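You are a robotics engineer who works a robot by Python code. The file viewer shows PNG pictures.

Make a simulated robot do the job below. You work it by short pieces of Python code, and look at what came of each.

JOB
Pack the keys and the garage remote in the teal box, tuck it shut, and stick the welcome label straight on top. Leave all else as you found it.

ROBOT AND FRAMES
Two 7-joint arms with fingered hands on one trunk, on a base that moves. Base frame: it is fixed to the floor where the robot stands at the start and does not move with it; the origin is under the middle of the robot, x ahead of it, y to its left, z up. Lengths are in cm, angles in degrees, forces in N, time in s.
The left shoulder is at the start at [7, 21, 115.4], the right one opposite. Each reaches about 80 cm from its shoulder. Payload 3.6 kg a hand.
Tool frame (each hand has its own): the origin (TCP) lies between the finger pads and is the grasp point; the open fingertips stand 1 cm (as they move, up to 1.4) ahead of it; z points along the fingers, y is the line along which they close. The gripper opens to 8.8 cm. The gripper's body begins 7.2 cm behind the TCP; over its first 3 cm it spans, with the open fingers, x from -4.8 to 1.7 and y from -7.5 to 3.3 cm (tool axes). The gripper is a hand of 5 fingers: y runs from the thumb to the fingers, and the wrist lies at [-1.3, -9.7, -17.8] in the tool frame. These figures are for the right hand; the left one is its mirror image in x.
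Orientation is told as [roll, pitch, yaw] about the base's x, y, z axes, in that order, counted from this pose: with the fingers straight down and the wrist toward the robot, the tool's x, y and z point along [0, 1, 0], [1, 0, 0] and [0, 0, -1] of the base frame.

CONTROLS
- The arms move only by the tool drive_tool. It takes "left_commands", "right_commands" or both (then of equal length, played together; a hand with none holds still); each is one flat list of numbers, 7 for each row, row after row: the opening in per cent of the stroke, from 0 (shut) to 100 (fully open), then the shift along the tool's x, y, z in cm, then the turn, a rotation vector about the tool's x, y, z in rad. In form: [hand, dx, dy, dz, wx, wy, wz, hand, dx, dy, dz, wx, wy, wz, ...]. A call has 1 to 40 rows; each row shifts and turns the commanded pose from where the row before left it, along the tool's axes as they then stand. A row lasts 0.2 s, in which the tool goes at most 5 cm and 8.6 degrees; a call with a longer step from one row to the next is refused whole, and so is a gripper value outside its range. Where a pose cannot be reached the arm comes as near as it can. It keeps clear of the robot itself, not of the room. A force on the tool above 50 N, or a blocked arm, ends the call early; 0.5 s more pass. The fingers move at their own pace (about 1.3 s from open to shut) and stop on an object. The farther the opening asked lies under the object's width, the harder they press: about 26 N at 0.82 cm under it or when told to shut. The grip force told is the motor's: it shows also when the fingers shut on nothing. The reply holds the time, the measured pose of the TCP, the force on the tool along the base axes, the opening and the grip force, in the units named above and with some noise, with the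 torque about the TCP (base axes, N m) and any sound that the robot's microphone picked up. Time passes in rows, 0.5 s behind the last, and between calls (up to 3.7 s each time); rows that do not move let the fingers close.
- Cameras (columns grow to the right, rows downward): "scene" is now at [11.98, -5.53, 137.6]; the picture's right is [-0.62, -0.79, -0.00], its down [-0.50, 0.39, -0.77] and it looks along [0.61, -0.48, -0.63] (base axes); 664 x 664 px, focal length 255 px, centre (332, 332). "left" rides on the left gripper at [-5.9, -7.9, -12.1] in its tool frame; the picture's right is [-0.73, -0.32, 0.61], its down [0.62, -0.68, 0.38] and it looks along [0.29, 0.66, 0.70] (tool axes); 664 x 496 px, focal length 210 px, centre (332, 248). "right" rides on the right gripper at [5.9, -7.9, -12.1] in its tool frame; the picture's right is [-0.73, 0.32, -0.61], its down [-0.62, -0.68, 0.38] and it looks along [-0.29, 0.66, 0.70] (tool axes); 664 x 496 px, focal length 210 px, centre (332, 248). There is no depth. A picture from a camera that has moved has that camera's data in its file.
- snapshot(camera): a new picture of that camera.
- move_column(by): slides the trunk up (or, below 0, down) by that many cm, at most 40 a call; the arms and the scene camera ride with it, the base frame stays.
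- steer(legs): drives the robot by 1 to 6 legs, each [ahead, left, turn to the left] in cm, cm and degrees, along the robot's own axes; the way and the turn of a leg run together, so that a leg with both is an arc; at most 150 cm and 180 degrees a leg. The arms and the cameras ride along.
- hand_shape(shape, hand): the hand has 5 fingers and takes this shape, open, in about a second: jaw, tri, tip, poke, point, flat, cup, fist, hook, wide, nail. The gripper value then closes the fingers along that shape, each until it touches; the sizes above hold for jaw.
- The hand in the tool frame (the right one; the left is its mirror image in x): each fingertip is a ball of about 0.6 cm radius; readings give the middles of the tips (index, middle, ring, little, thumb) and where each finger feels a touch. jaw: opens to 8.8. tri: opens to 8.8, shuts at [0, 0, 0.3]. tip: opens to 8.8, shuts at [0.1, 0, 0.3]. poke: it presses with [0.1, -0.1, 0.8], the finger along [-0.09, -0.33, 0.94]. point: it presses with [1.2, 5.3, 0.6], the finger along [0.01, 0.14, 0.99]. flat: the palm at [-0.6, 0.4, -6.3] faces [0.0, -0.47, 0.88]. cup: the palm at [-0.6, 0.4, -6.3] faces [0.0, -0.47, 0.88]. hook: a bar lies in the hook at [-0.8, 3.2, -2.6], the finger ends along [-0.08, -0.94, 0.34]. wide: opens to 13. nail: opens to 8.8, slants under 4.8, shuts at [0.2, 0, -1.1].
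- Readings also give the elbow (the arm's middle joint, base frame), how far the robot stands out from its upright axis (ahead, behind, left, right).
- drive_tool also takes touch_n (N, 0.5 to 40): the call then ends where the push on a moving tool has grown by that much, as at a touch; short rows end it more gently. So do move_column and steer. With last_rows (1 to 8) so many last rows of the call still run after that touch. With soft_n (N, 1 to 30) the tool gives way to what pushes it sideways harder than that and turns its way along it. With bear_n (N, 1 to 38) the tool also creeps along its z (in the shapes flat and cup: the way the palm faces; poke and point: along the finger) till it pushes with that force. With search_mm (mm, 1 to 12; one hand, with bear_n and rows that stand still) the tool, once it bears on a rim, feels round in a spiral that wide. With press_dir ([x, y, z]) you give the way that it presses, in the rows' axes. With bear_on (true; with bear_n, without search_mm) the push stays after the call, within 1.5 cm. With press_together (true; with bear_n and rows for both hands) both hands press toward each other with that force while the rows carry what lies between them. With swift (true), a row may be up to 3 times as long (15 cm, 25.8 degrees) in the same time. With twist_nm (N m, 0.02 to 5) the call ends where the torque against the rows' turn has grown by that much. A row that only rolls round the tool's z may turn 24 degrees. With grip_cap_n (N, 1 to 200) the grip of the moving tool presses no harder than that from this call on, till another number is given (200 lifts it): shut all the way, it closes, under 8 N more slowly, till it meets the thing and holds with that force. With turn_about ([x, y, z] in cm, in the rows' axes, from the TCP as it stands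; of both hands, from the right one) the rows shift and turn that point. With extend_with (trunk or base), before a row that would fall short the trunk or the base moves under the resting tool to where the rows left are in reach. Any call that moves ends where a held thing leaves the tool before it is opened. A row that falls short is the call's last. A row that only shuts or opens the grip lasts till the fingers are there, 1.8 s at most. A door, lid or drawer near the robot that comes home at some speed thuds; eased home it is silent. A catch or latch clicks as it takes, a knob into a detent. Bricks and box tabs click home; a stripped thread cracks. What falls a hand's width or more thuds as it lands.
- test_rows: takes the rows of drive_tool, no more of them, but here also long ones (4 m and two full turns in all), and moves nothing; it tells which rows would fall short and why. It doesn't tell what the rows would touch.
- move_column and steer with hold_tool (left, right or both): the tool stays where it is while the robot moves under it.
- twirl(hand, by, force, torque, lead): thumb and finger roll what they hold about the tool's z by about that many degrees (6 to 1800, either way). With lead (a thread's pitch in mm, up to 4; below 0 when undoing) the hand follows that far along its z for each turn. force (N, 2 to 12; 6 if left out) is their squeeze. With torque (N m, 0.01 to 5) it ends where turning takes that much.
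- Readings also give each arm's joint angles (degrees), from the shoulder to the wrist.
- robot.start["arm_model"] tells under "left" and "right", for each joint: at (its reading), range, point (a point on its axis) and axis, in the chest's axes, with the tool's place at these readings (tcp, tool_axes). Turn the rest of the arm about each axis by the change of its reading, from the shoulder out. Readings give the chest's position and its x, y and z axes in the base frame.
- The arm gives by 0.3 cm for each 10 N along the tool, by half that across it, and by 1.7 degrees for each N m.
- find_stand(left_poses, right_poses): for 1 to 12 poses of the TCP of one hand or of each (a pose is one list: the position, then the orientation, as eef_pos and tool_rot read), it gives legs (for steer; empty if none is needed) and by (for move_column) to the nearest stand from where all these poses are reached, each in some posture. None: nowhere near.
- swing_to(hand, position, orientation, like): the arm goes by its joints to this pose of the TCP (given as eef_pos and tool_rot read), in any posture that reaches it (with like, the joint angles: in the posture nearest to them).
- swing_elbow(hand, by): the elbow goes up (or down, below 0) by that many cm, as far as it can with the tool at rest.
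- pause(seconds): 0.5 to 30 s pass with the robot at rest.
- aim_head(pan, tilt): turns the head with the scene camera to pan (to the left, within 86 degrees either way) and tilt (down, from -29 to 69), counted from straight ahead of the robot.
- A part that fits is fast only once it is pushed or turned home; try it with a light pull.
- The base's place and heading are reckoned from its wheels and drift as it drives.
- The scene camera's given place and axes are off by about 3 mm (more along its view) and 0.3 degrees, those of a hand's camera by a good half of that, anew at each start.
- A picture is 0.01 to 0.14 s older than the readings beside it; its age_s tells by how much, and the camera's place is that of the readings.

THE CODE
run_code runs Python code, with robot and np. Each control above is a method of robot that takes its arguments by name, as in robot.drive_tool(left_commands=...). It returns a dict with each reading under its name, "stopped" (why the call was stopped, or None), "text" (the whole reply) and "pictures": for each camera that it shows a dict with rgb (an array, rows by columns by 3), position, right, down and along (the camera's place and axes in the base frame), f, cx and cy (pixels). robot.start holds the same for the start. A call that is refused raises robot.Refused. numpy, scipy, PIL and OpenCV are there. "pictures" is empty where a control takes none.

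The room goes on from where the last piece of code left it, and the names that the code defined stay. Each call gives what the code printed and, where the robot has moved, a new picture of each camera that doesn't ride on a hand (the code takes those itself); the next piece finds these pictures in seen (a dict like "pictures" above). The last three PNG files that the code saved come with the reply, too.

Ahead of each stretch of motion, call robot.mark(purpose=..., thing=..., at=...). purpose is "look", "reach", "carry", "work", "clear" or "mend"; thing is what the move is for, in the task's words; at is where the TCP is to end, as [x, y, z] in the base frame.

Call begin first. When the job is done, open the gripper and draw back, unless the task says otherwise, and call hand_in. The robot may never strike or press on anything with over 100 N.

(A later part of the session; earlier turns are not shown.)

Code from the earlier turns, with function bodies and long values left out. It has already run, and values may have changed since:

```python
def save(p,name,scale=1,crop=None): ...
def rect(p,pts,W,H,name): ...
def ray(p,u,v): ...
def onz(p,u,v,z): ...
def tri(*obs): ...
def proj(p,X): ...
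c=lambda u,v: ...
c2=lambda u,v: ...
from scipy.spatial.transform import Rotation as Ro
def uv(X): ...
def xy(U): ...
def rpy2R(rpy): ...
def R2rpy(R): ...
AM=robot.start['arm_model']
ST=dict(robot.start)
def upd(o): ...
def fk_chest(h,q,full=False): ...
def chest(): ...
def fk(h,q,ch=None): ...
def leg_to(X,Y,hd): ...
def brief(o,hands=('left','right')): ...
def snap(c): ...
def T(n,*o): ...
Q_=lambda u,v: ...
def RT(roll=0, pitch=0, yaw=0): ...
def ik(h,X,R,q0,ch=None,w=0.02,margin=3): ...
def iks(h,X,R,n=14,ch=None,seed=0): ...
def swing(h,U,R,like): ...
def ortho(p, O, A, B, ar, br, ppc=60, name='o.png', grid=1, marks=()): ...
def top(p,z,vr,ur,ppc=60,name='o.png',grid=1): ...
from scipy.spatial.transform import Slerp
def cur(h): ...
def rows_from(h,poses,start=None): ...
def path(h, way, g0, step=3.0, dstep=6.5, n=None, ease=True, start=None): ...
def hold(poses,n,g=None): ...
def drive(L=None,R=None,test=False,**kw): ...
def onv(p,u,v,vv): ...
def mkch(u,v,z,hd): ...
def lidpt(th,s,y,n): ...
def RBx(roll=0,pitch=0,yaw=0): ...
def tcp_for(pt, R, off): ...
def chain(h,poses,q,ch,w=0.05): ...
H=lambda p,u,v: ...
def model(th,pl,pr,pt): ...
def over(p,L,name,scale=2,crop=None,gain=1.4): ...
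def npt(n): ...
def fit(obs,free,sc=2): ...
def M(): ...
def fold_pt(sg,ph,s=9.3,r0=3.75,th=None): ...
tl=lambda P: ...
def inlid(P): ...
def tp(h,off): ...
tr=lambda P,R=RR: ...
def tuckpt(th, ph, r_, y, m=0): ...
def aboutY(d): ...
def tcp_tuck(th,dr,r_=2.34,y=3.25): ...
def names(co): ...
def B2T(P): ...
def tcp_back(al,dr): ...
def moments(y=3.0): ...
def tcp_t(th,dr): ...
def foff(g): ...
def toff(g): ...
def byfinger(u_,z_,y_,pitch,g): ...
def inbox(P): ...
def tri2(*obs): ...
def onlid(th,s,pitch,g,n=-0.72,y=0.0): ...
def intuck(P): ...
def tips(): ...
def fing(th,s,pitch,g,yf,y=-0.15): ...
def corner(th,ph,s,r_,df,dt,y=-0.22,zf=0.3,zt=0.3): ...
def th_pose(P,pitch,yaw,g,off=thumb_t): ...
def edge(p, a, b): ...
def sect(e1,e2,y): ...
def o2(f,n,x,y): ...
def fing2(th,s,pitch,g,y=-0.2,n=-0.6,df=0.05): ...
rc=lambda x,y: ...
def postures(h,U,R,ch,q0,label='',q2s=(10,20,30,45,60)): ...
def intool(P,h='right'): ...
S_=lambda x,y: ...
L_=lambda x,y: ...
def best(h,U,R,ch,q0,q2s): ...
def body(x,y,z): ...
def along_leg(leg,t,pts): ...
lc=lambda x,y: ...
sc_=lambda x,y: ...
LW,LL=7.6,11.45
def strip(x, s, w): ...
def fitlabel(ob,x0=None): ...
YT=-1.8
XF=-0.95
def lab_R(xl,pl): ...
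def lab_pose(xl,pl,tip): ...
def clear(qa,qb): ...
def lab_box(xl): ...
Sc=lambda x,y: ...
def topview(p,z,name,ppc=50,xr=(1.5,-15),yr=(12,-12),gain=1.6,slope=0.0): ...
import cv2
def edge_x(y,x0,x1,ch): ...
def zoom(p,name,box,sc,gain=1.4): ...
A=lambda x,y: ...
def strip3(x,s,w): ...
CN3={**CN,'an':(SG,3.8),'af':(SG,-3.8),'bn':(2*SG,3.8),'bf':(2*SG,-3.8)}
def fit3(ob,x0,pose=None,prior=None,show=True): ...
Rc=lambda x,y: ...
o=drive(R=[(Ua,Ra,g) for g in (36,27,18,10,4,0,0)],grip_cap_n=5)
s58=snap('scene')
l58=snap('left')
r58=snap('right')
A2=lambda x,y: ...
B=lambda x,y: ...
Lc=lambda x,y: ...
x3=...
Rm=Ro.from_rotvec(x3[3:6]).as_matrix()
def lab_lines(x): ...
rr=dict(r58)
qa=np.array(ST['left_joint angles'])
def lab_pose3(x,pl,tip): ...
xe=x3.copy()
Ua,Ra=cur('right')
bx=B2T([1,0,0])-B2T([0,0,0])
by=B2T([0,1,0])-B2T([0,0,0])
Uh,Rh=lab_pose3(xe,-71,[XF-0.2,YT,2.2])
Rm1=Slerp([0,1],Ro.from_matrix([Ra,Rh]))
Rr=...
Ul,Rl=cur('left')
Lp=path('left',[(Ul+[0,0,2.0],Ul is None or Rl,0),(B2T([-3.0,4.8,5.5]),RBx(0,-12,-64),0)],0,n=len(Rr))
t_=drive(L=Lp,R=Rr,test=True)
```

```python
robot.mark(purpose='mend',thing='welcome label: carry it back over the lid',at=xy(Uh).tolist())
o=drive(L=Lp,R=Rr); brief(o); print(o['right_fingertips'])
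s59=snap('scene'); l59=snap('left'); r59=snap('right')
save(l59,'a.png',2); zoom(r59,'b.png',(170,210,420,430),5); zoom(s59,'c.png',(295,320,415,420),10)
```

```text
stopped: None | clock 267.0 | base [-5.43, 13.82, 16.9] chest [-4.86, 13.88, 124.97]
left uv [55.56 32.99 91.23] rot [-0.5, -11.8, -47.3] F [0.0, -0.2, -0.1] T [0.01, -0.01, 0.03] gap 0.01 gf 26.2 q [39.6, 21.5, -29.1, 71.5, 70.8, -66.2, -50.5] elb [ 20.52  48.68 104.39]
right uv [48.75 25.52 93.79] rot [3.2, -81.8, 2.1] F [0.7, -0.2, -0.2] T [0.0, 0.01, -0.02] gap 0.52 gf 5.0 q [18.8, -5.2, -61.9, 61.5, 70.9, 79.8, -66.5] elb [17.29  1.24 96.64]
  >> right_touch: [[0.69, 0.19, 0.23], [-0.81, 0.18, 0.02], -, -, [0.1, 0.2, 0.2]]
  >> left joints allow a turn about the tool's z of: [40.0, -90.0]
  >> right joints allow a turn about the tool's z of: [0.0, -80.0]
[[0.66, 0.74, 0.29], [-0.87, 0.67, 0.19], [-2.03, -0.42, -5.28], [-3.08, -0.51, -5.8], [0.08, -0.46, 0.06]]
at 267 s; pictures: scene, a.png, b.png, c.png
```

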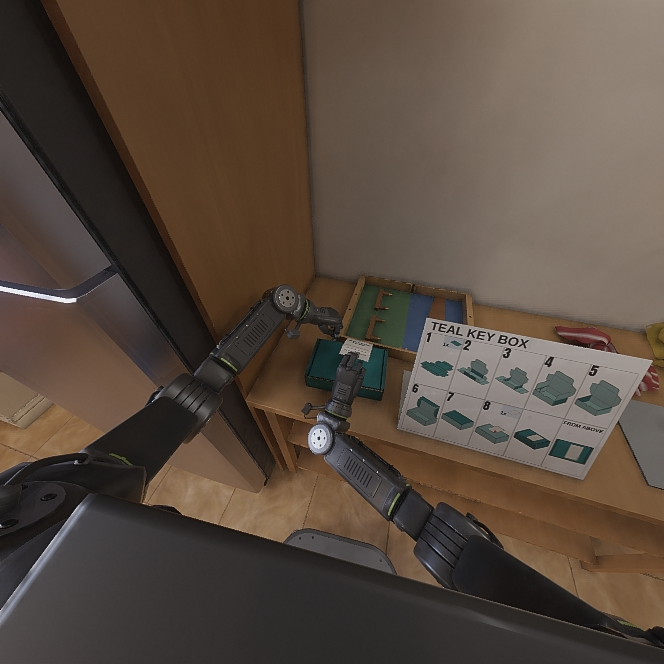

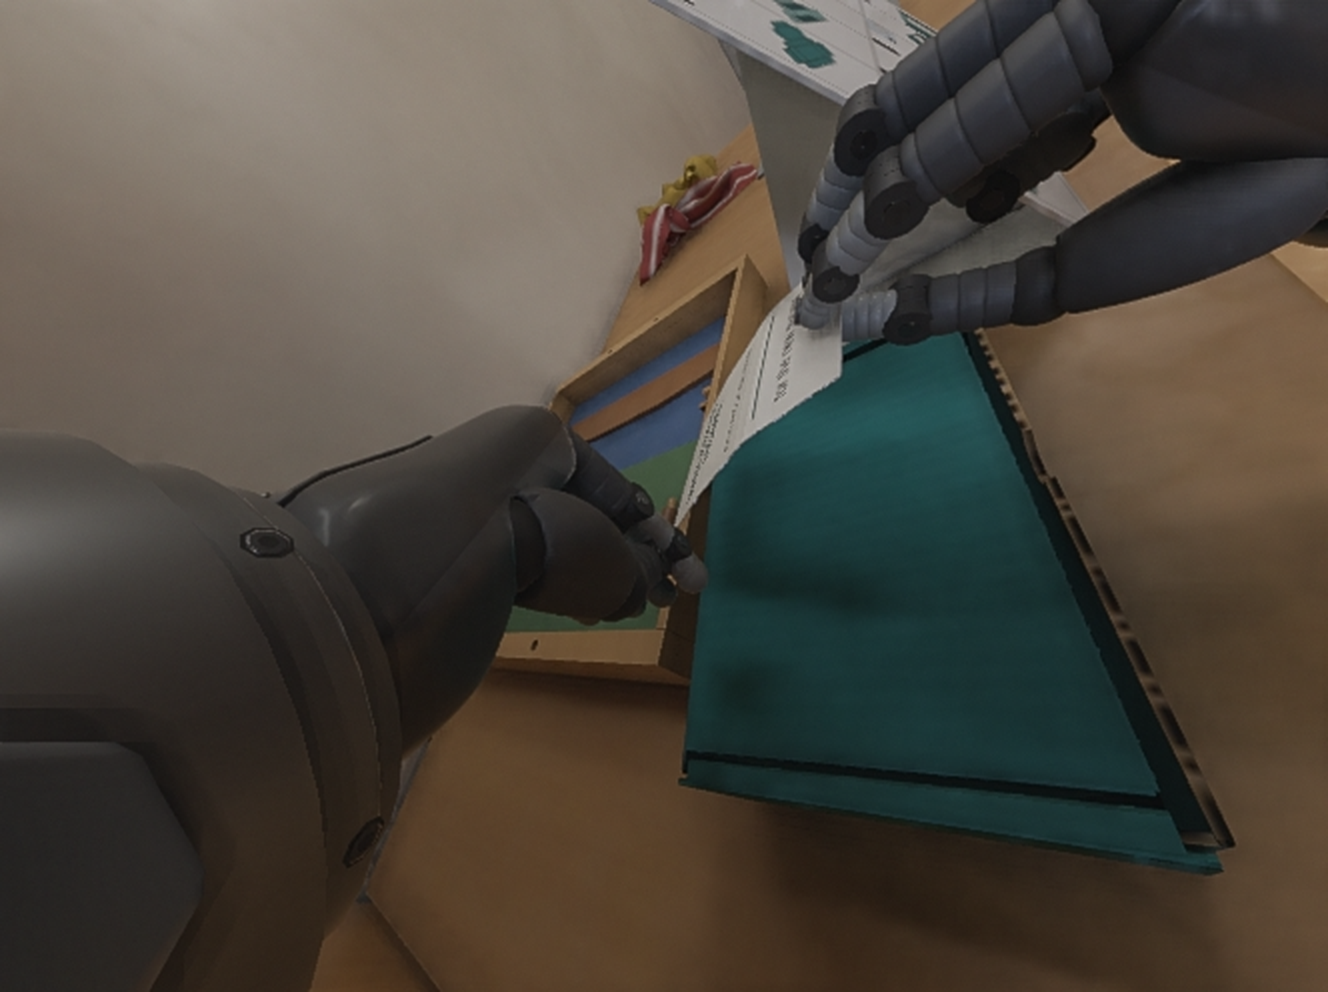

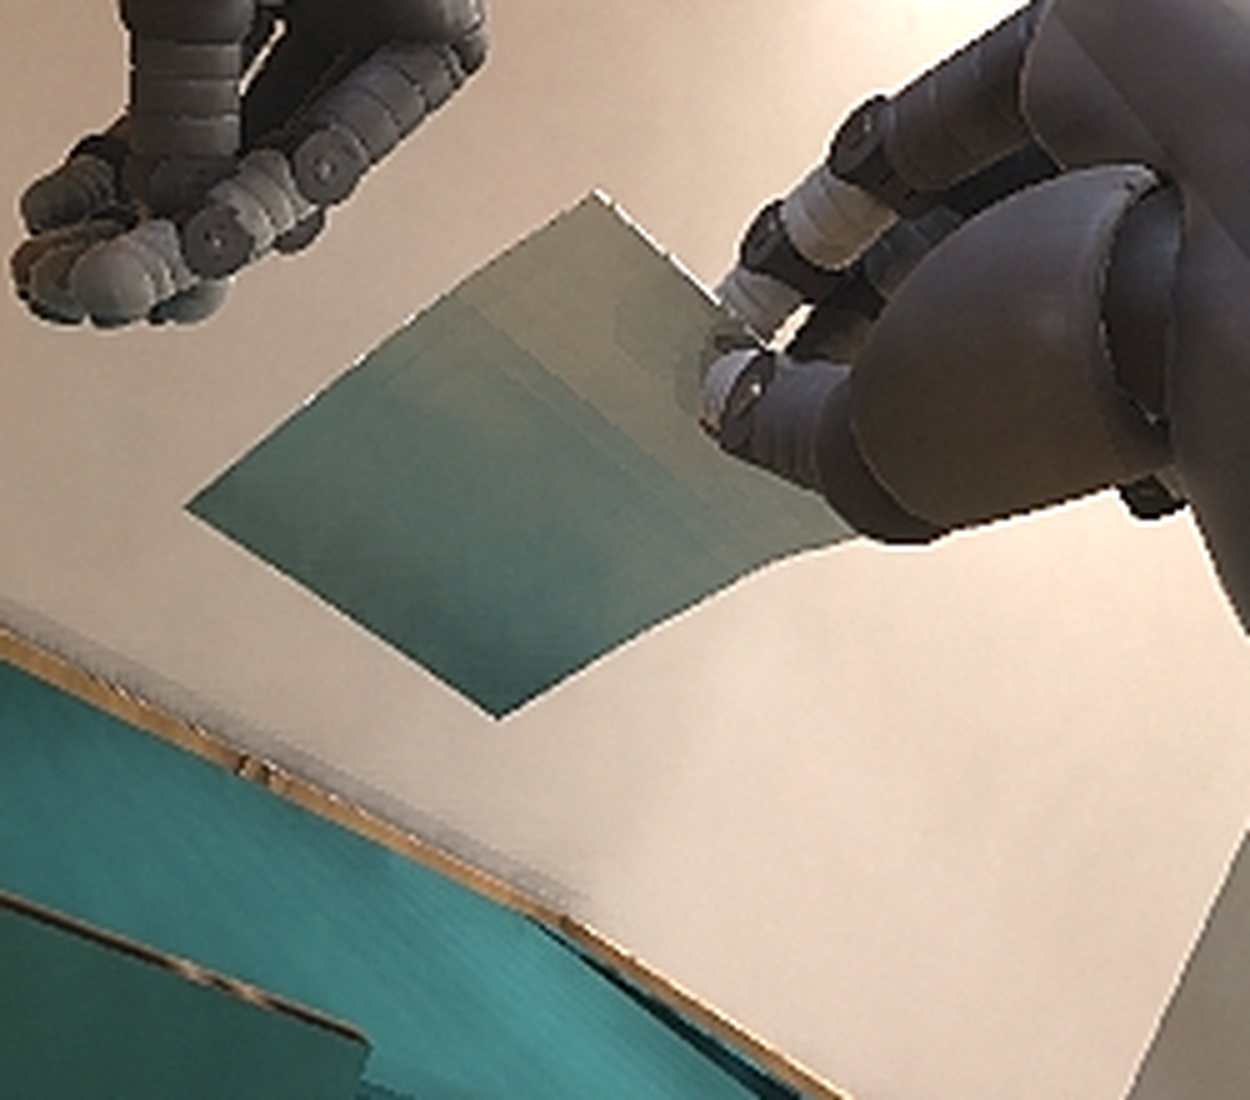

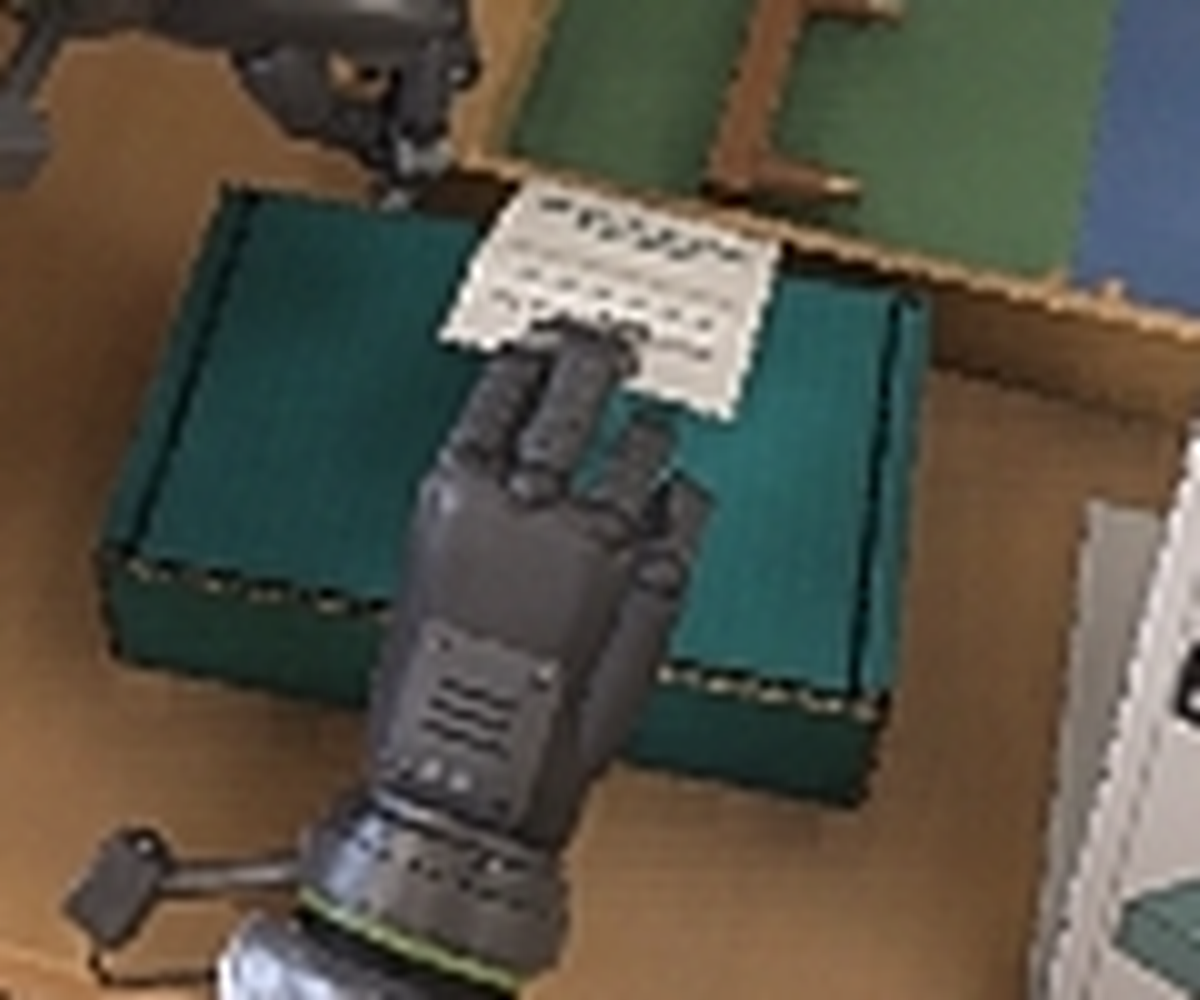

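```python
Rc=lambda x,y:(r59,170+x/5+0.7,210+y/5+3.7); Sc=lambda x,y:(s59,295+x/10+0.7,320+y/10+1.9); Lc=lambda x,y:(l59,x/2,y/2)
x3=fit3([('fn',*Rc(597,188)),('tn',*Rc(184,508)),('tf',*Rc(499,721)),('tn',*Sc(525,182)),('fn',*Sc(440,338)),('tf',*Sc(782,240)),('ff',*Sc(732,420)),('fn',*Lc(842,377)),('tn',*Lc(674,527))],x3,prior=lambda x:[3*(x[7]-x[6]/3)])
Rm=Ro.from_rotvec(x3[3:6]).as_matrix()
for n,P in zip(['index','middle','ring','little','thumb'],o['right_fingertips']): print(n,(Rm.T@(np.array(P)-x3[:3])).round(2))
for n,a,z in [('BLt',(678,783),86.1),('hinge',(687,745),86.0),('hinge2',(712,490),86.0),('FLt',(1222,871),86.1),('lid FL',(1157,793),85.65),('lid front2',(965,340),85.65)]:
    print('left cam',n,inbox(uv(onz(*Lc(*a),z))).round(2))
for n,a in [('BLt',(222,187)),('BRt',(928,295)),('FRt',(890,705)),('FLt',(100,545))]: print('scene',n,inbox(uv(onz(*Sc(*a),86.1))).round(2))
# the thumb's outline in the left picture, in the right tool frame (taken in the plane x=0)
U_,R_=cur('right')
for n,a in [('IP low',(905,344)),('mid low',(1035,325)),('prox low',(1170,292)),('base low',(1290,243)),('knuckle',(1095,45)),('pip',(885,150))]:
    o_,d_=ray(*Lc(*a)); O=R_.T@(o_-xy(U_)); D=R_.T@d_; print(n,(O-D*(O[0]-0.3)/D[0]).round(1))
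```

```text
end [-0.09  0.08 -0.21] rot [3.6 4.8 1.9] bends [17.9  6. ] res [1.5 0.2 0.7 0.9 0.6 0.7 0.6 1.4 1.3]
   fn [ 3.7   0.21 -0.53] [-10.54   2.04   8.  ]
   ff [-3.87 -0.06  0.1 ] [-11.47  -5.49   7.59]
   tn [ 4.7  -3.17 10.18] [-0.42  1.07  3.14]
   tf [-2.87 -3.44 10.8 ] [-1.35 -6.47  2.72]
   an [ 4.02 -0.02  3.27] [-6.82  1.63  7.23]
   af [-3.55 -0.29  3.9 ] [-7.75 -5.9   6.82]
   bn [ 4.36 -1.42  6.81] [-3.52  1.32  5.35]
   bf [-3.21 -1.69  7.43] [-4.44 -6.21  4.94]
index [0.73 0.67 0.52]
middle [-0.79  0.64  0.3 ]
ring [-1.54 -0.77 -5.17]
little [-2.54 -0.86 -5.77]
thumb [ 0.12 -0.52  0.32]
left cam BLt [ 0.3  10.96  0.  ]
left cam hinge [ 0.12  9.62 -0.1 ]
left cam hinge2 [ 0.17 -3.74 -0.1 ]
left cam FLt [-13.66  11.14   0.  ]
left cam lid FL [-13.25   9.88  -0.45]
left cam lid front2 [-13.54  -7.3   -0.45]
scene BLt [-0.3  10.73  0.  ]
scene BRt [  0.02 -11.     0.  ]
scene FRt [-14.05 -10.9    0.  ]
scene FLt [-13.68  10.78   0.  ]
IP low [ 0.3 -2.3 -0.8]
mid low [ 0.3 -3.6 -3.7]
prox low [ 0.3 -4.3 -6.1]
base low [ 0.3 -4.2 -7.7]
knuckle [ 0.3  1.9 -6.1]
pip [ 0.3  2.9 -2.8]
at 267 s; pictures: none, as the robot has not moved
```

```python
U1,R1=lab_pose3(x3,-76,[XF,YT,0.0])
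pin=strip3(x3,0.3,0)
Rb=lab_R(x3,-70); Ub=tcp_for(B2T([XF-10.25,YT,4.15]),Rb,pin)
R2=lab_R(x3,-63.5); U2=tcp_for(B2T([XF-10.40,YT,2.95]),R2,pin)
print(inbox(U1),inbox(Ub),inbox(U2))
for nm,o_ in [('wrist',[-1.3,-9.7,-17.8]),('motor',[0,-10.4,-12.7]),('cam',[5.9,-7.9,-12.1]),('thumb IP',[0,-2.3,-0.8]),('thumb mid',[0,-3.6,-3.7])]: print(nm,*[(U+uv(R@np.array(o_))).round(1) for U,R in ((U1,R1),(Ub,Rb),(U2,R2))])
Rr=path('right',[(U1+[0,0,0.7],R1,0),(U1,R1,0),(Ub,Rb,0),(U2,R2,0)],0,step=0.6,dstep=2.5)
t_=drive(R=Rr,test=True); print(len(Rr),t_['text'])
if 'every row' in t_['text']:
    robot.mark(purpose='mend',thing='welcome label: lay it on the lid again',at=xy(U2).tolist())
    o=drive(R=Rr); brief(o)
    s60=snap('scene'); l60=snap('left'); r60=snap('right')
    tg=[[B2T([x_,y_,-0.1+0.025*x_]) for x_,y_ in [(XF,YT+3.8),(XF,YT-3.8),(XF-LL,YT-3.8),(XF-LL,YT+3.8),(XF,YT+3.8)]]]
    over(l60,tg,'a.png',gain=1.5); topview(l60,-0.1,'b.png'); over(s60,tg,'c.png',scale=10,crop=(295,320,415,420))
```

```text
[-10.71  -1.73   5.16] [-11.29  -1.73   4.11] [-11.45  -1.73   2.92]
wrist [29.7 22.9 85. ] [28.6 22.8 86. ] [28.1 22.7 87. ]
motor [34.5 24.4 83.3] [33.2 24.2 83.8] [32.4 24.1 84.4]
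cam [35.3 30.4 85.4] [34.1 30.3 85.7] [33.6 30.2 86. ]
thumb IP [47.6 25.3 89.1] [46.9 25.2 88.2] [46.5 25.2 87.2]
thumb mid [44.6 25.1 88.4] [43.7 25.  87.8] [43.3 25.  87.1]
12 every row is in reach
right fingertips at the last pose, as now bent (base frame): [[43.7, 33.9, 89.5], [43.9, 32.4, 89.6], [38.8, 30.0, 90.8], [38.6, 28.9, 91.0], [43.2, 33.1, 88.6]]
stopped: None | clock 269.8 | base [-5.43, 13.82, 16.9] chest [-4.78, 13.96, 124.87]
left uv [55.53 32.89 91.36] rot [-0.5, -11.8, -47.3] F [-0.2, 0.8, -0.2] T [0.0, 0.02, 0.0] gap 0.01 gf 26.0 q [39.7, 21.5, -29.2, 71.6, 70.7, -66.3, -50.2] elb [ 20.69  48.62 104.17]
right uv [48.26 25.46 89.01] rot [-9.5, -66.9, 21.6] F [0.8, 0.0, -0.1] T [-0.02, 0.03, -0.02] gap 0.34 gf 4.6 q [13.0, 0.0, -58.5, 72.3, 79.2, 63.3, -73.7] elb [14.77 -1.93 95.36]
  >> right_touch: [[0.7, 0.21, 0.24], [-0.74, 0.18, 0.2], -, -, [0.11, 0.13, 0.24]]
  >> right joints allow a turn about the tool's z of: [10.0, -90.0]
at 270 s; pictures: scene, a.png, b.png, c.png
```

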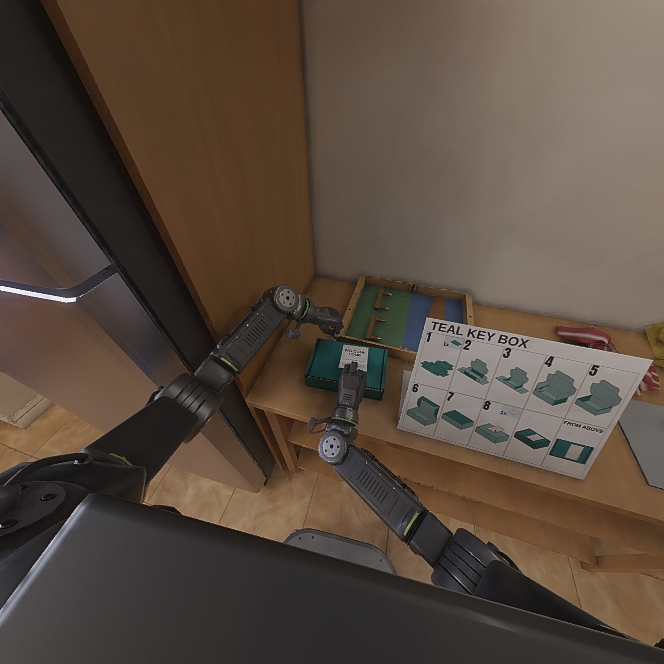

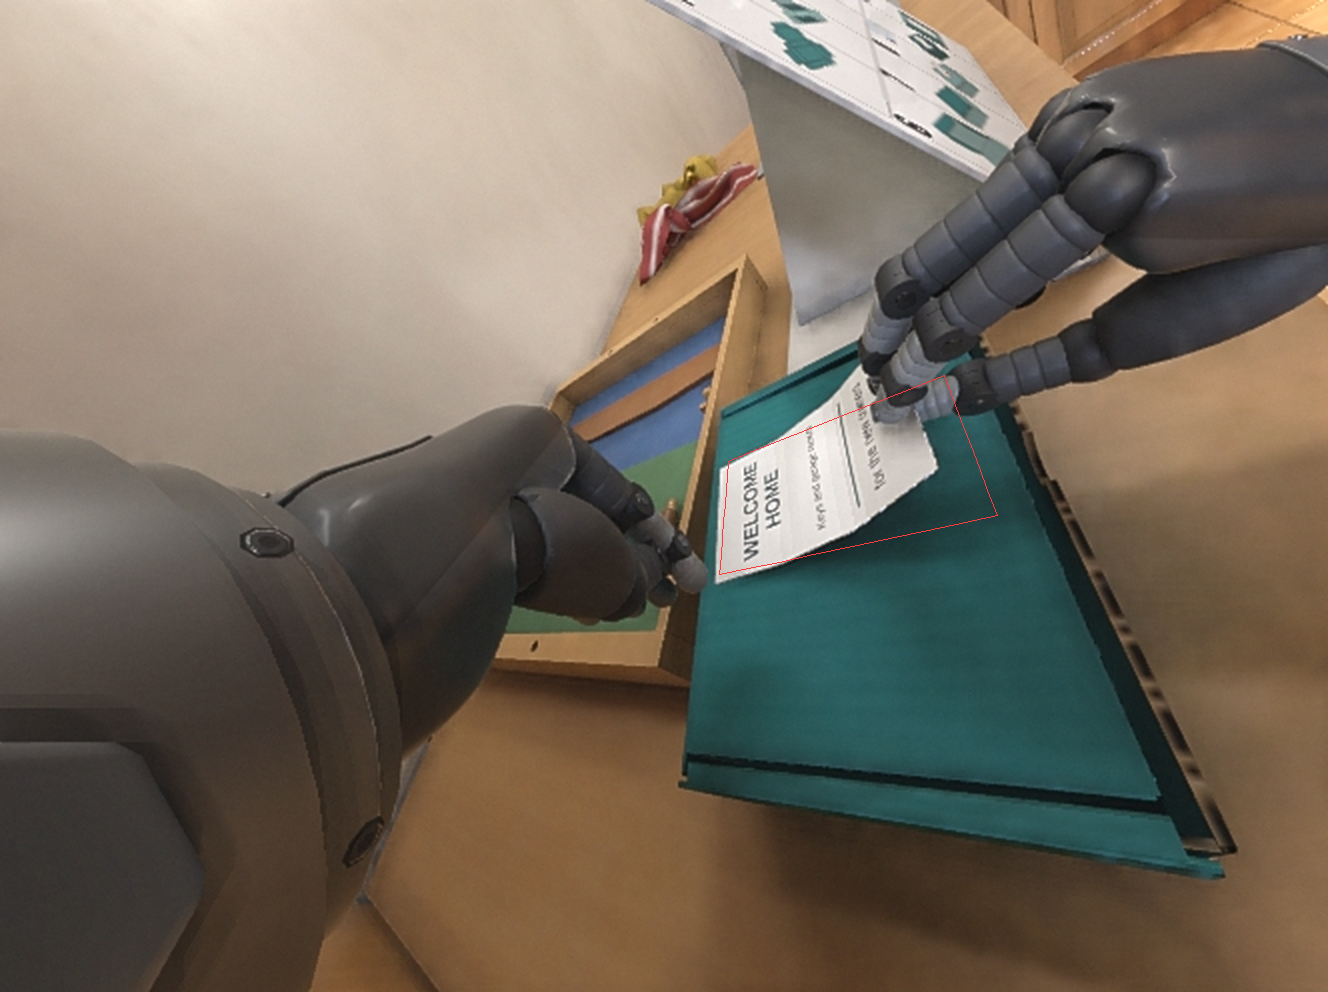

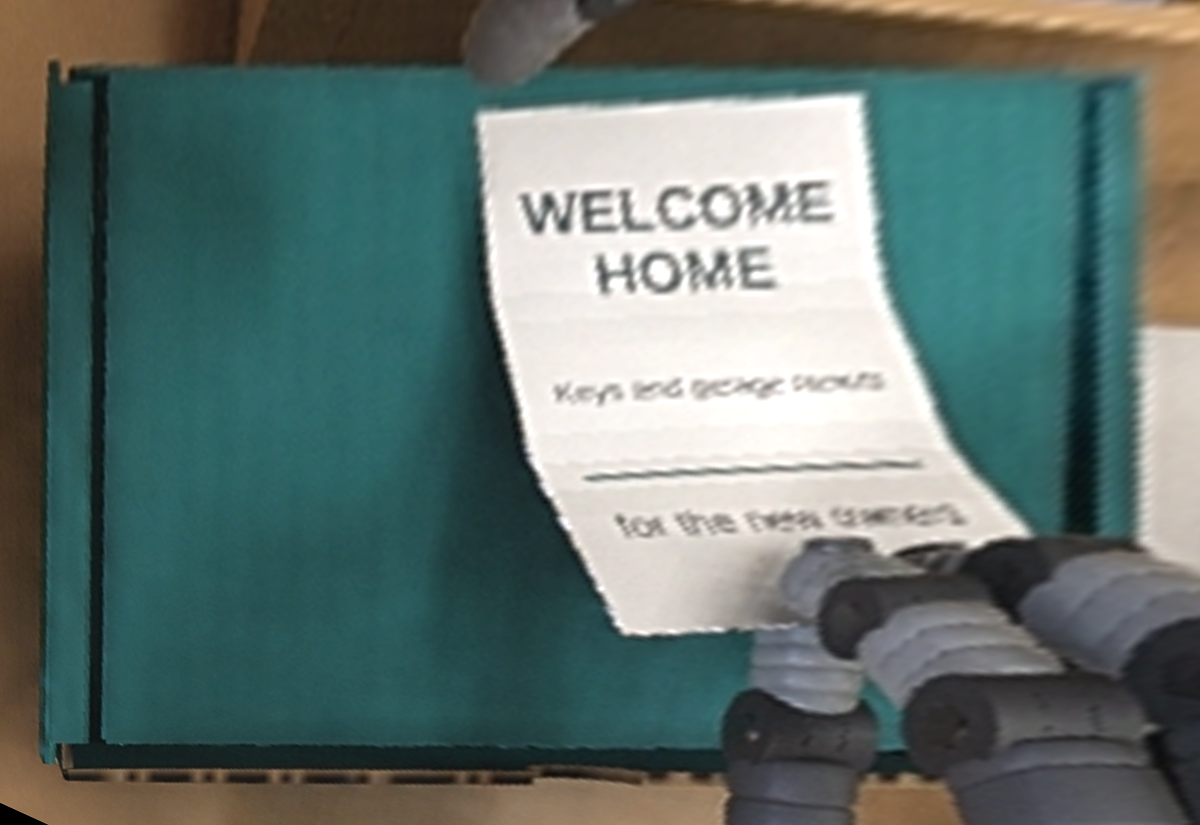

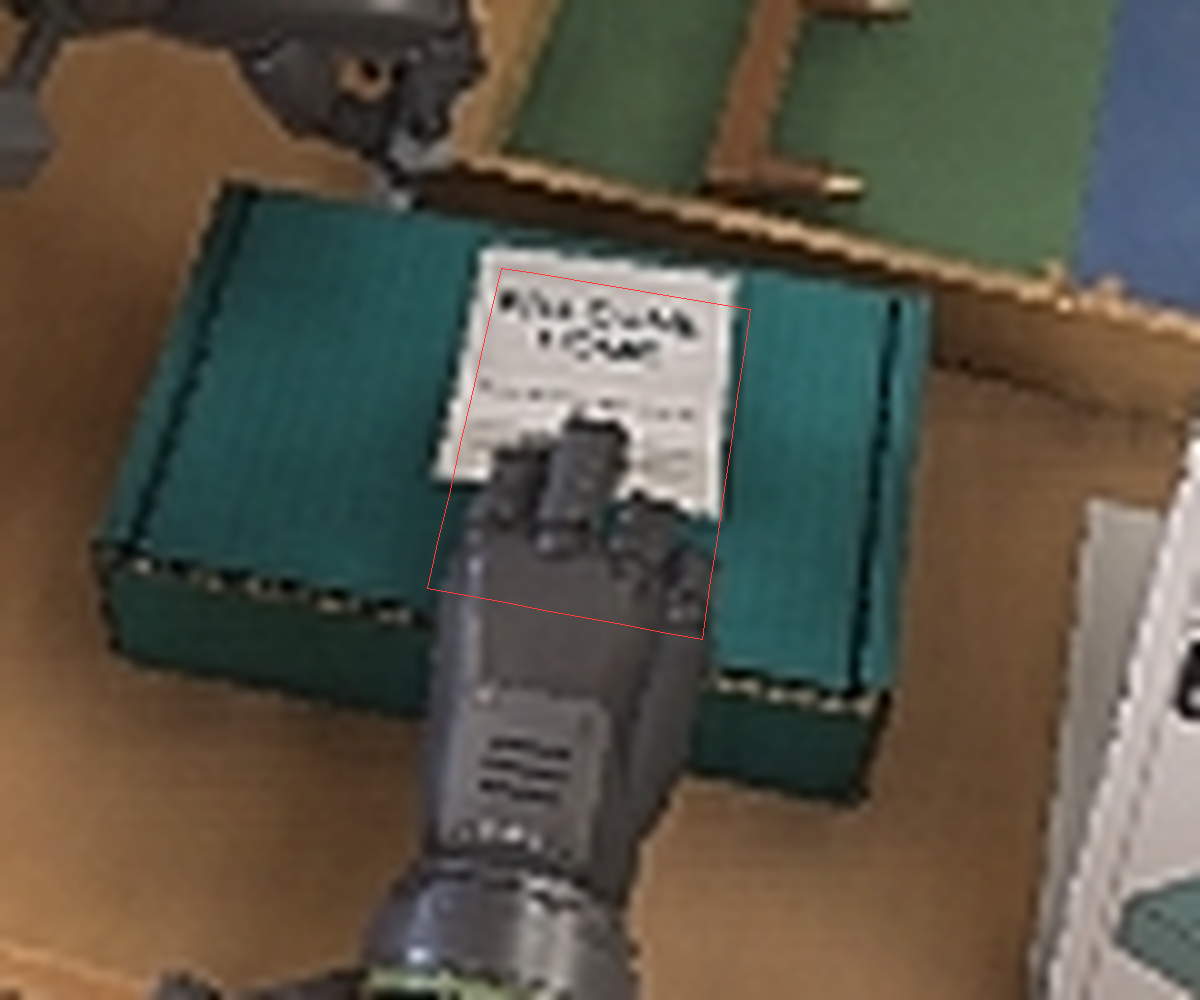

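```python
def edges(p,z=-0.1,ys_l=(2,1,0,-1,-2,-3,-4,-4.7),ys_h=(9,7.5,6,4.5,-1,-3,-5,-7,-9),xr=(-0.15,-1.6)):
    raw,xs,ys=topview(p,z,'b.png'); g=raw.astype(float)
    def ex_(y,x0,x1,ch):
        j=np.argmin(abs(ys-y)); i0,i1=np.argmin(abs(xs-x0)),np.argmin(abs(xs-x1)); pr=cv2.GaussianBlur(ch[:,j-12:j+12].mean(1)[:,None],(1,9),2)[:,0]; d=np.abs(np.gradient(pr))[i0:i1]; return xs[i0+d.argmax()]
    a=np.array([ex_(y,*xr,g[...,0]) for y in ys_l]); h=np.array([ex_(y,0.8,-0.2,g[...,1]-g[...,0]) for y in ys_h])
    pa,ph=np.polyfit(ys_l,a,1),np.polyfit(ys_h,h,1)
    print('label',a.round(2),'yaw',round(-np.degrees(pa[0]),2)); print('hinge',h.round(2),'yaw',round(-np.degrees(ph[0]),2),'gap at label middle',round(np.polyval(ph,-1.4)-np.polyval(pa,-1.4),2))
    return raw,xs,ys
_=edges(l60)
Sc=lambda x,y:(s60,295+x/10+0.7,320+y/10+1.9); Lc=lambda x,y:(l60,x/2,y/2)
x3=fit3([('tn',*Sc(482,248)),('fn',*Sc(433,478)),('tf',*Sc(738,276)),('ff',*Sc(718,520)),('fn',*Lc(938,469)),('tn',*Lc(715,583)),('tf',*Lc(720,467)),('an',*Lc(865,525)),('bn',*Lc(790,560))],np.r_[x3[:6],-0.2,-0.2],prior=lambda x:3*(x[:3]-[-0.1,0.1,-0.15]))
zoom(r60,'a.png',(170,210,420,430),5,2.0); zoom(l60,'c.png',(340,160,520,310),7,1.3)
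```

```text
label [-0.72 -0.64 -0.62 -0.58 -0.5  -0.5  -0.44 -0.4 ] yaw 2.57
hinge [0.16 0.18 0.18 0.16 0.14 0.1  0.14 0.04 0.04] yaw -0.41 gap at label middle 0.67
end [-0.3   0.02 -0.04] rot [11.3  7.2 -1. ] bends [-20.7 -14.9] res [0.3 0.2 0.3 0.8 1.  1.3 0.3 1.6 1. ]
   fn [ 3.47  0.   -0.52] [-11.53   1.82   2.89]
   ff [-4.07  0.03  0.44] [-11.13  -5.77   3.04]
   tn [ 4.87  1.45 10.37] [-0.87  2.32 -0.09]
   tf [-2.67  1.48 11.34] [-0.47 -5.27  0.06]
   an [ 3.94 -0.75  3.19] [-8.38  1.94  0.73]
   af [-3.6  -0.71  4.15] [-7.98 -5.65  0.88]
   bn [ 4.42 -0.12  6.93] [-4.68  2.12 -0.17]
   bf [-3.12 -0.09  7.89] [-4.28 -5.47 -0.02]
at 270 s; pictures: b.png, a.png, c.png
```

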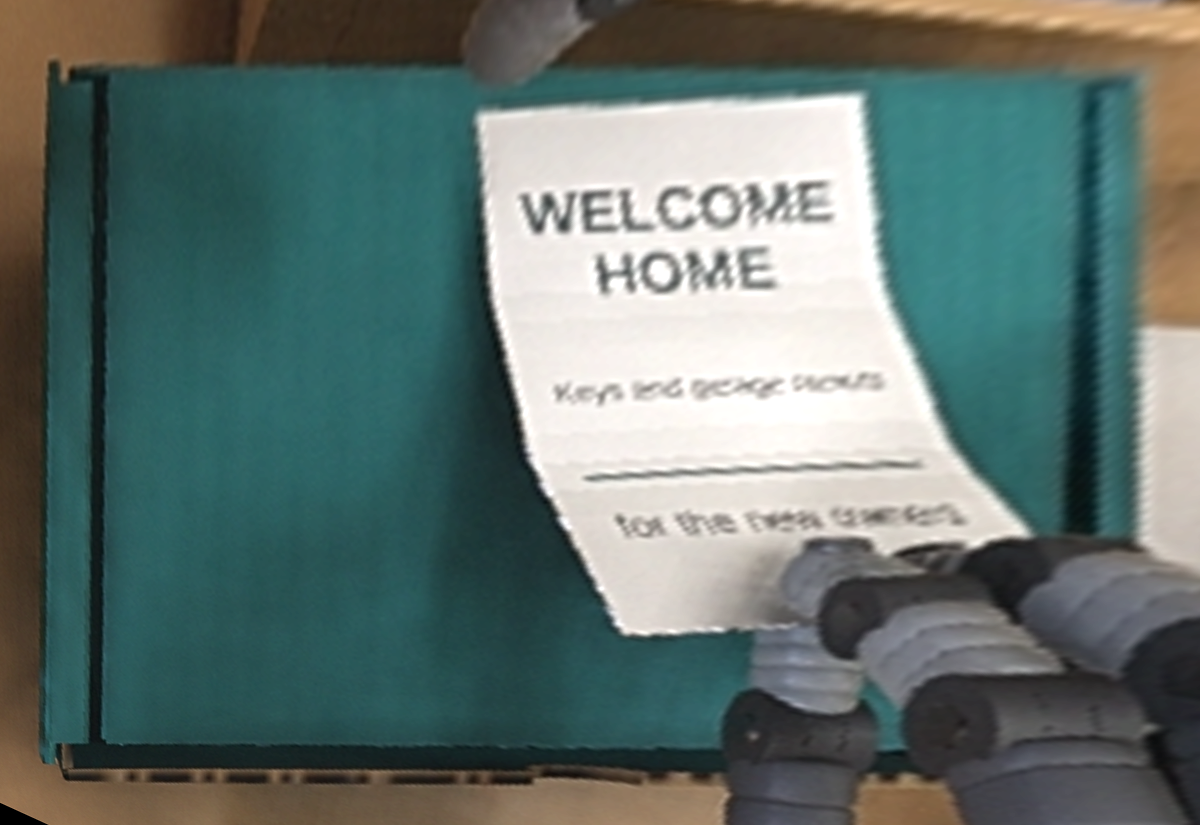

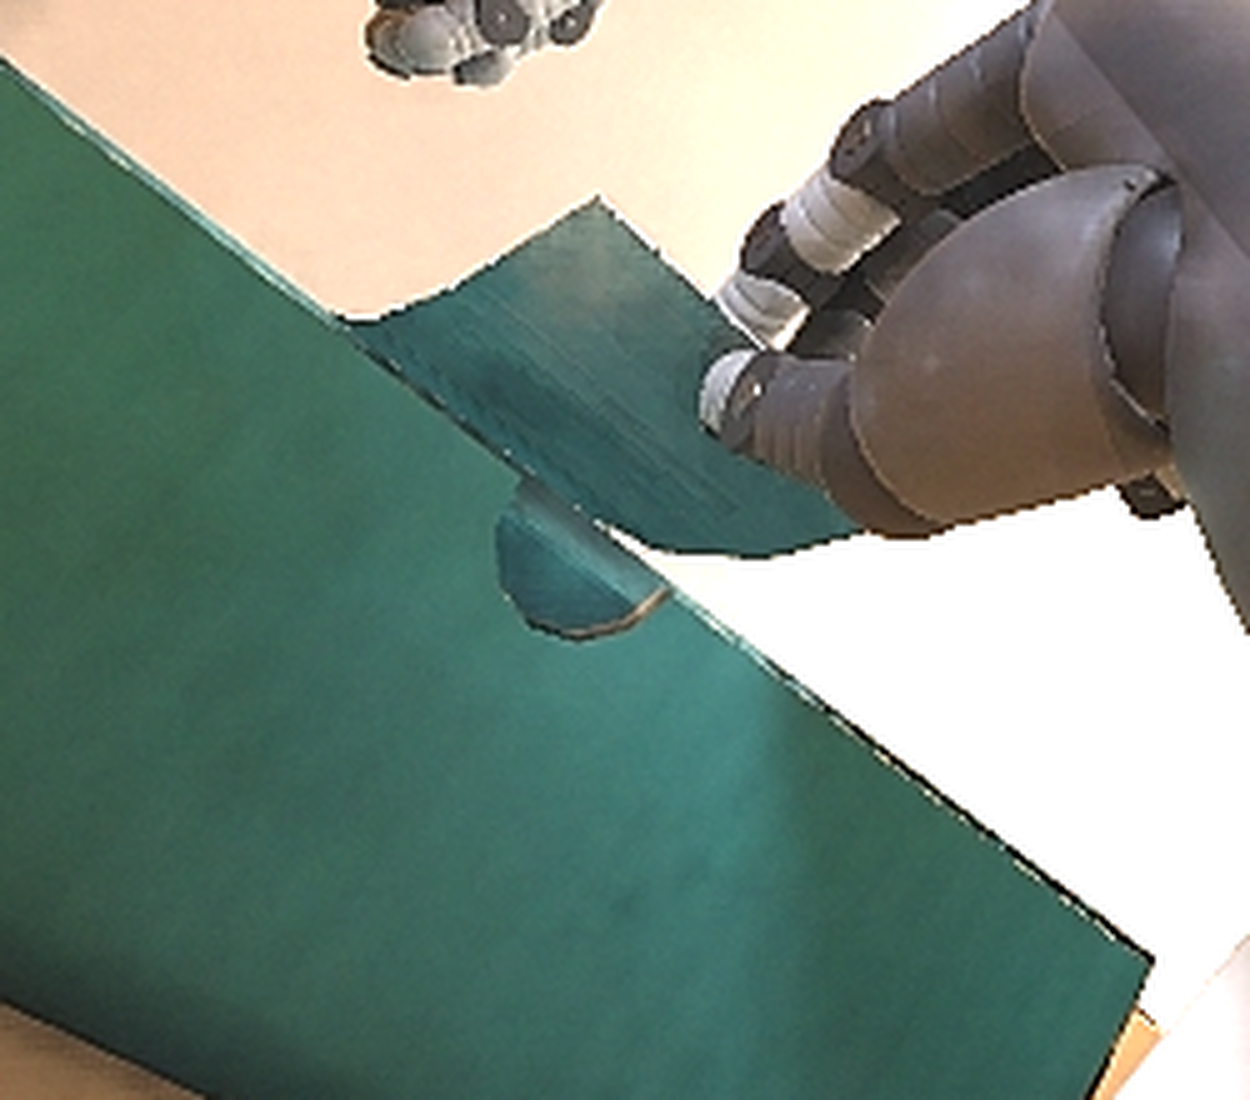

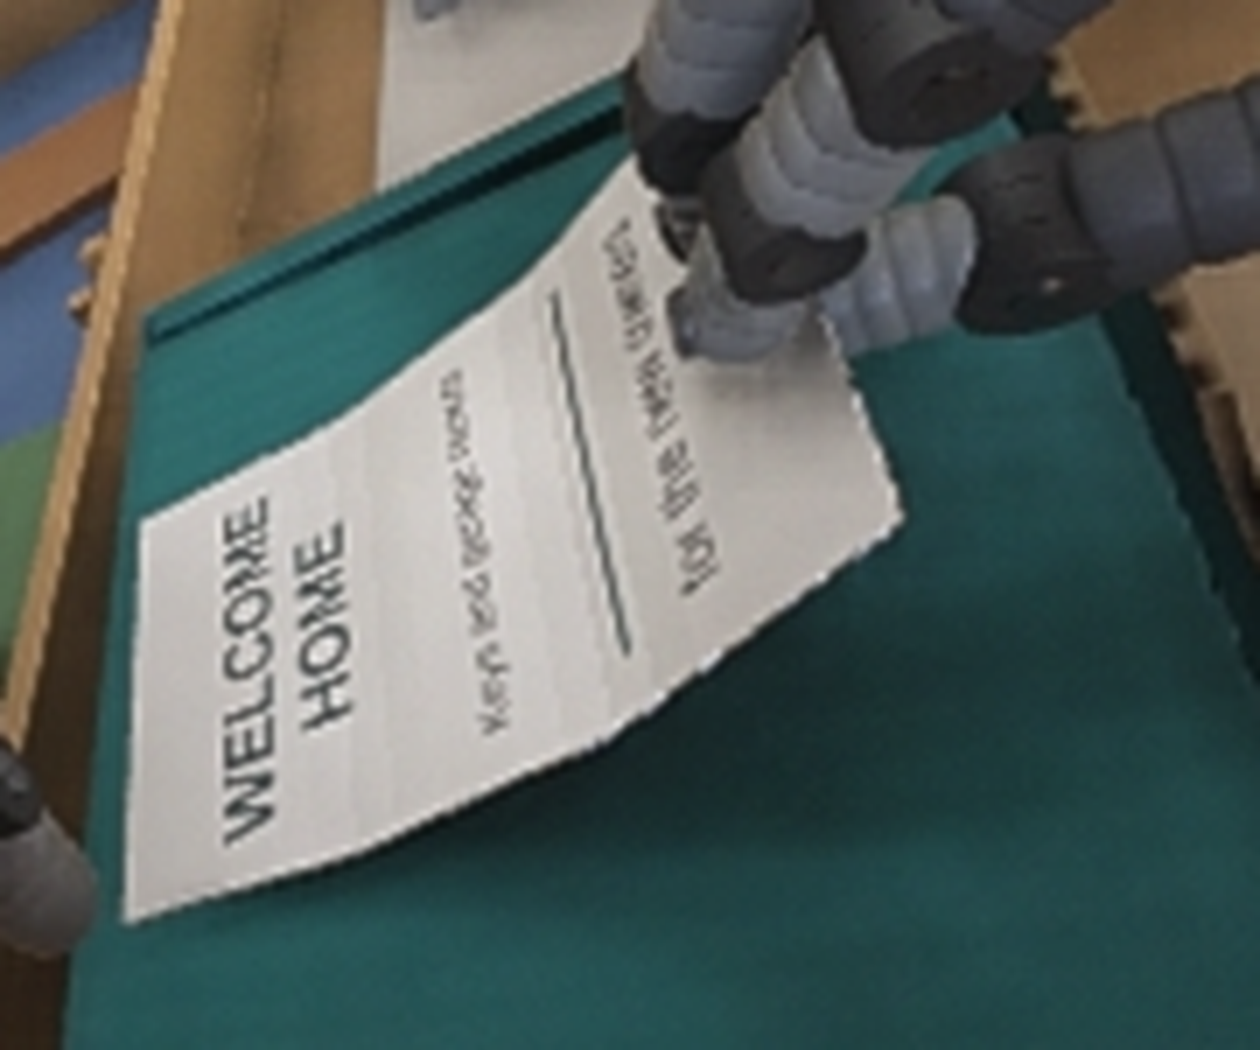

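```python
HM=[([0.6,0.6,0.3],.6),([0.65,1.7,-0.4],.75),([0.7,2.6,-2.6],.85),([0.8,2.0,-4.4],.9),([0.8,1.3,-6.2],1.2),([-0.9,0.6,0.3],.6),([-0.9,2.0,-0.2],.75),([-0.9,3.0,-2.4],.85),([-0.9,1.8,-6.2],1.2),
    ([0,-0.7,0.3],.6),([0,-1.6,-1.0],.7),([0,-2.8,-3.7],.85),([0.2,-3.0,-6.1],1.4),([0.2,-2.8,-8],1.5),([-1.3,-1.2,-8.5],3.0),([-1.3,-5.5,-12],3.5),([-1.3,-9.7,-17.8],4.0),([5.9,-7.9,-12.1],2.0),([3.5,-6.8,-12.0],0.6)]
def handgap(Ul,Rl,Ur,Rr_,op=0.0):
    best_=(99,)
    for i,(a,ra) in enumerate(HM):
        A_=Ul+uv(Rl@(np.array(a)*[-1,1,1]))
        for j,(b,rb) in enumerate(HM):
            b=np.array(b,float)
            if j<9: b[1]+=op*(1+b[2]/7)
            d=np.linalg.norm(A_-Ur-uv(Rr_@b))-ra-rb
            if d<best_[0]: best_=(round(d,1),i,j)
    return best_
Ua,Ra=cur('right')
Rz=Ro.from_euler('z',-3.0,degrees=True).as_matrix(); C=B2T([-2.5,-1.5,0])
Pn=Ua+uv(Ra@strip3(x3,0.3,0)); Pn2=C+Rz@(Pn-C)-0.25*bx; Pn2[2]=86.1+2.1
R3=Ro.from_rotvec(xy(by)*np.radians(5.5)).as_matrix()@Rz@Ra
U3=Pn2-uv(R3@strip3(x3,0.3,0)); print(inbox(Ua),inbox(U3),'tool z below level',np.degrees(np.arcsin(-R3[2,2])))
for nm,o_ in [('thumb IP',[0,-2.3,-0.8]),('thumb mid',[0,-3.6,-3.7])]: print(nm,inbox(U3+uv(R3@np.array(o_))).round(2))
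qa=np.array(ST['left_joint angles'])
for P in ([-2.8,-1.4,0.9],[-6.6,-1.4,0.8],[-7.4,-1.4,0.8]):
  for pt_,yw in [(-3,-70),(-3,-80),(-8,-78)]:
    Rq=RBx(0,pt_,yw); print(P,pt_,yw,handgap(B2T(P),Rq,U3,R3,0.9),best('left',B2T(P),Rq,chest(),qa,(15,)))
Rr=path('right',[(U3,R3,0)],0,n=6)
t_=drive(R=Rr,test=True); print(t_['text'])
if 'every row' in t_['text']:
    robot.mark(purpose='mend',thing='welcome label: square it on the lid',at=xy(U3).tolist())
    o=drive(R=Rr); brief(o,['right'])
    s61=snap('scene'); l61=snap('left'); r61=snap('right')
    _=edges(l61); zoom(r61,'a.png',(170,210,420,430),5,2.0); zoom(l61,'c.png',(340,160,520,310),7,1.3)
```

```text
[-11.28  -1.68   2.91] [-11.51  -1.22   2.23] tool z below level 28.203838588979206
thumb IP [-13.31  -1.14   0.59]
thumb mid [-16.46  -0.77   0.82]
[-2.8, -1.4, 0.9] -3 -70 (np.float64(5.0), 12, 1) [([50, 15, -49, 57, 73, -60, -50], [25.0, 45.0, 107.0])]
[-2.8, -1.4, 0.9] -3 -80 (np.float64(5.4), 4, 6) [([58, 15, -63, 48, 91, -60, -64], [27.0, 45.0, 110.0])]
[-2.8, -1.4, 0.9] -8 -78 (np.float64(5.3), 4, 6) [([53, 15, -52, 50, 87, -61, -66], [26.0, 45.0, 108.0])]
[-6.6, -1.4, 0.8] -3 -70 (np.float64(1.9), 12, 1) [([39, 15, -37, 72, 60, -68, -46], [21.0, 45.0, 103.0])]
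[-6.6, -1.4, 0.8] -3 -80 (np.float64(1.9), 3, 6) [([43, 15, -41, 65, 69, -70, -57], [23.0, 45.0, 104.0])]
[-6.6, -1.4, 0.8] -8 -78 (np.float64(1.8), 3, 6) [([40, 15, -36, 67, 70, -69, -59], [22.0, 45.0, 103.0])]
[-7.4, -1.4, 0.8] -3 -70 (np.float64(1.3), 11, 1) [([37, 15, -35, 75, 59, -69, -45], [21.0, 45.0, 102.0])]
[-7.4, -1.4, 0.8] -3 -80 (np.float64(1.2), 3, 6) [([41, 15, -39, 68, 67, -72, -56], [22.0, 45.0, 104.0])]
[-7.4, -1.4, 0.8] -8 -78 (np.float64(1.1), 3, 6) [([38, 15, -34, 70, 68, -70, -58], [21.0, 45.0, 103.0])]
every row is in reach
right fingertips at the last pose, as now bent (base frame): [[43.4, 34.2, 88.7], [43.6, 32.8, 88.9], [38.5, 30.7, 90.6], [38.2, 29.6, 90.8], [42.8, 33.5, 87.9]]
stopped: None | clock 271.5 | base [-5.43, 13.82, 16.9] chest [-4.77, 13.96, 124.89]
right uv [47.92 25.87 88.37] rot [-9.2, -61.6, 18.5] F [0.4, 0.0, 0.1] T [0.02, 0.03, 0.01] gap 0.33 gf 5.1 q [12.8, -1.9, -58.7, 73.1, 85.8, 64.8, -80.4] elb [14.54 -1.17 95.4 ]
  >> right_touch: [[0.7, 0.18, 0.19], [-0.81, 0.23, 0.21], -, -, [0.11, 0.14, 0.24]]
  >> right joints allow a turn about the tool's z of: [10.0, -90.0]
label [-0.84 -0.78 -0.8  -0.74 -0.78 -0.7  -0.74 -0.7 ] yaw 1.01
hinge [ 0.18  0.2   0.16  0.14 -0.   -0.04 -0.04 -0.14 -0.14] yaw -1.15 gap at label middle 0.76
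at 272 s; pictures: scene, b.png, a.png, c.png
```

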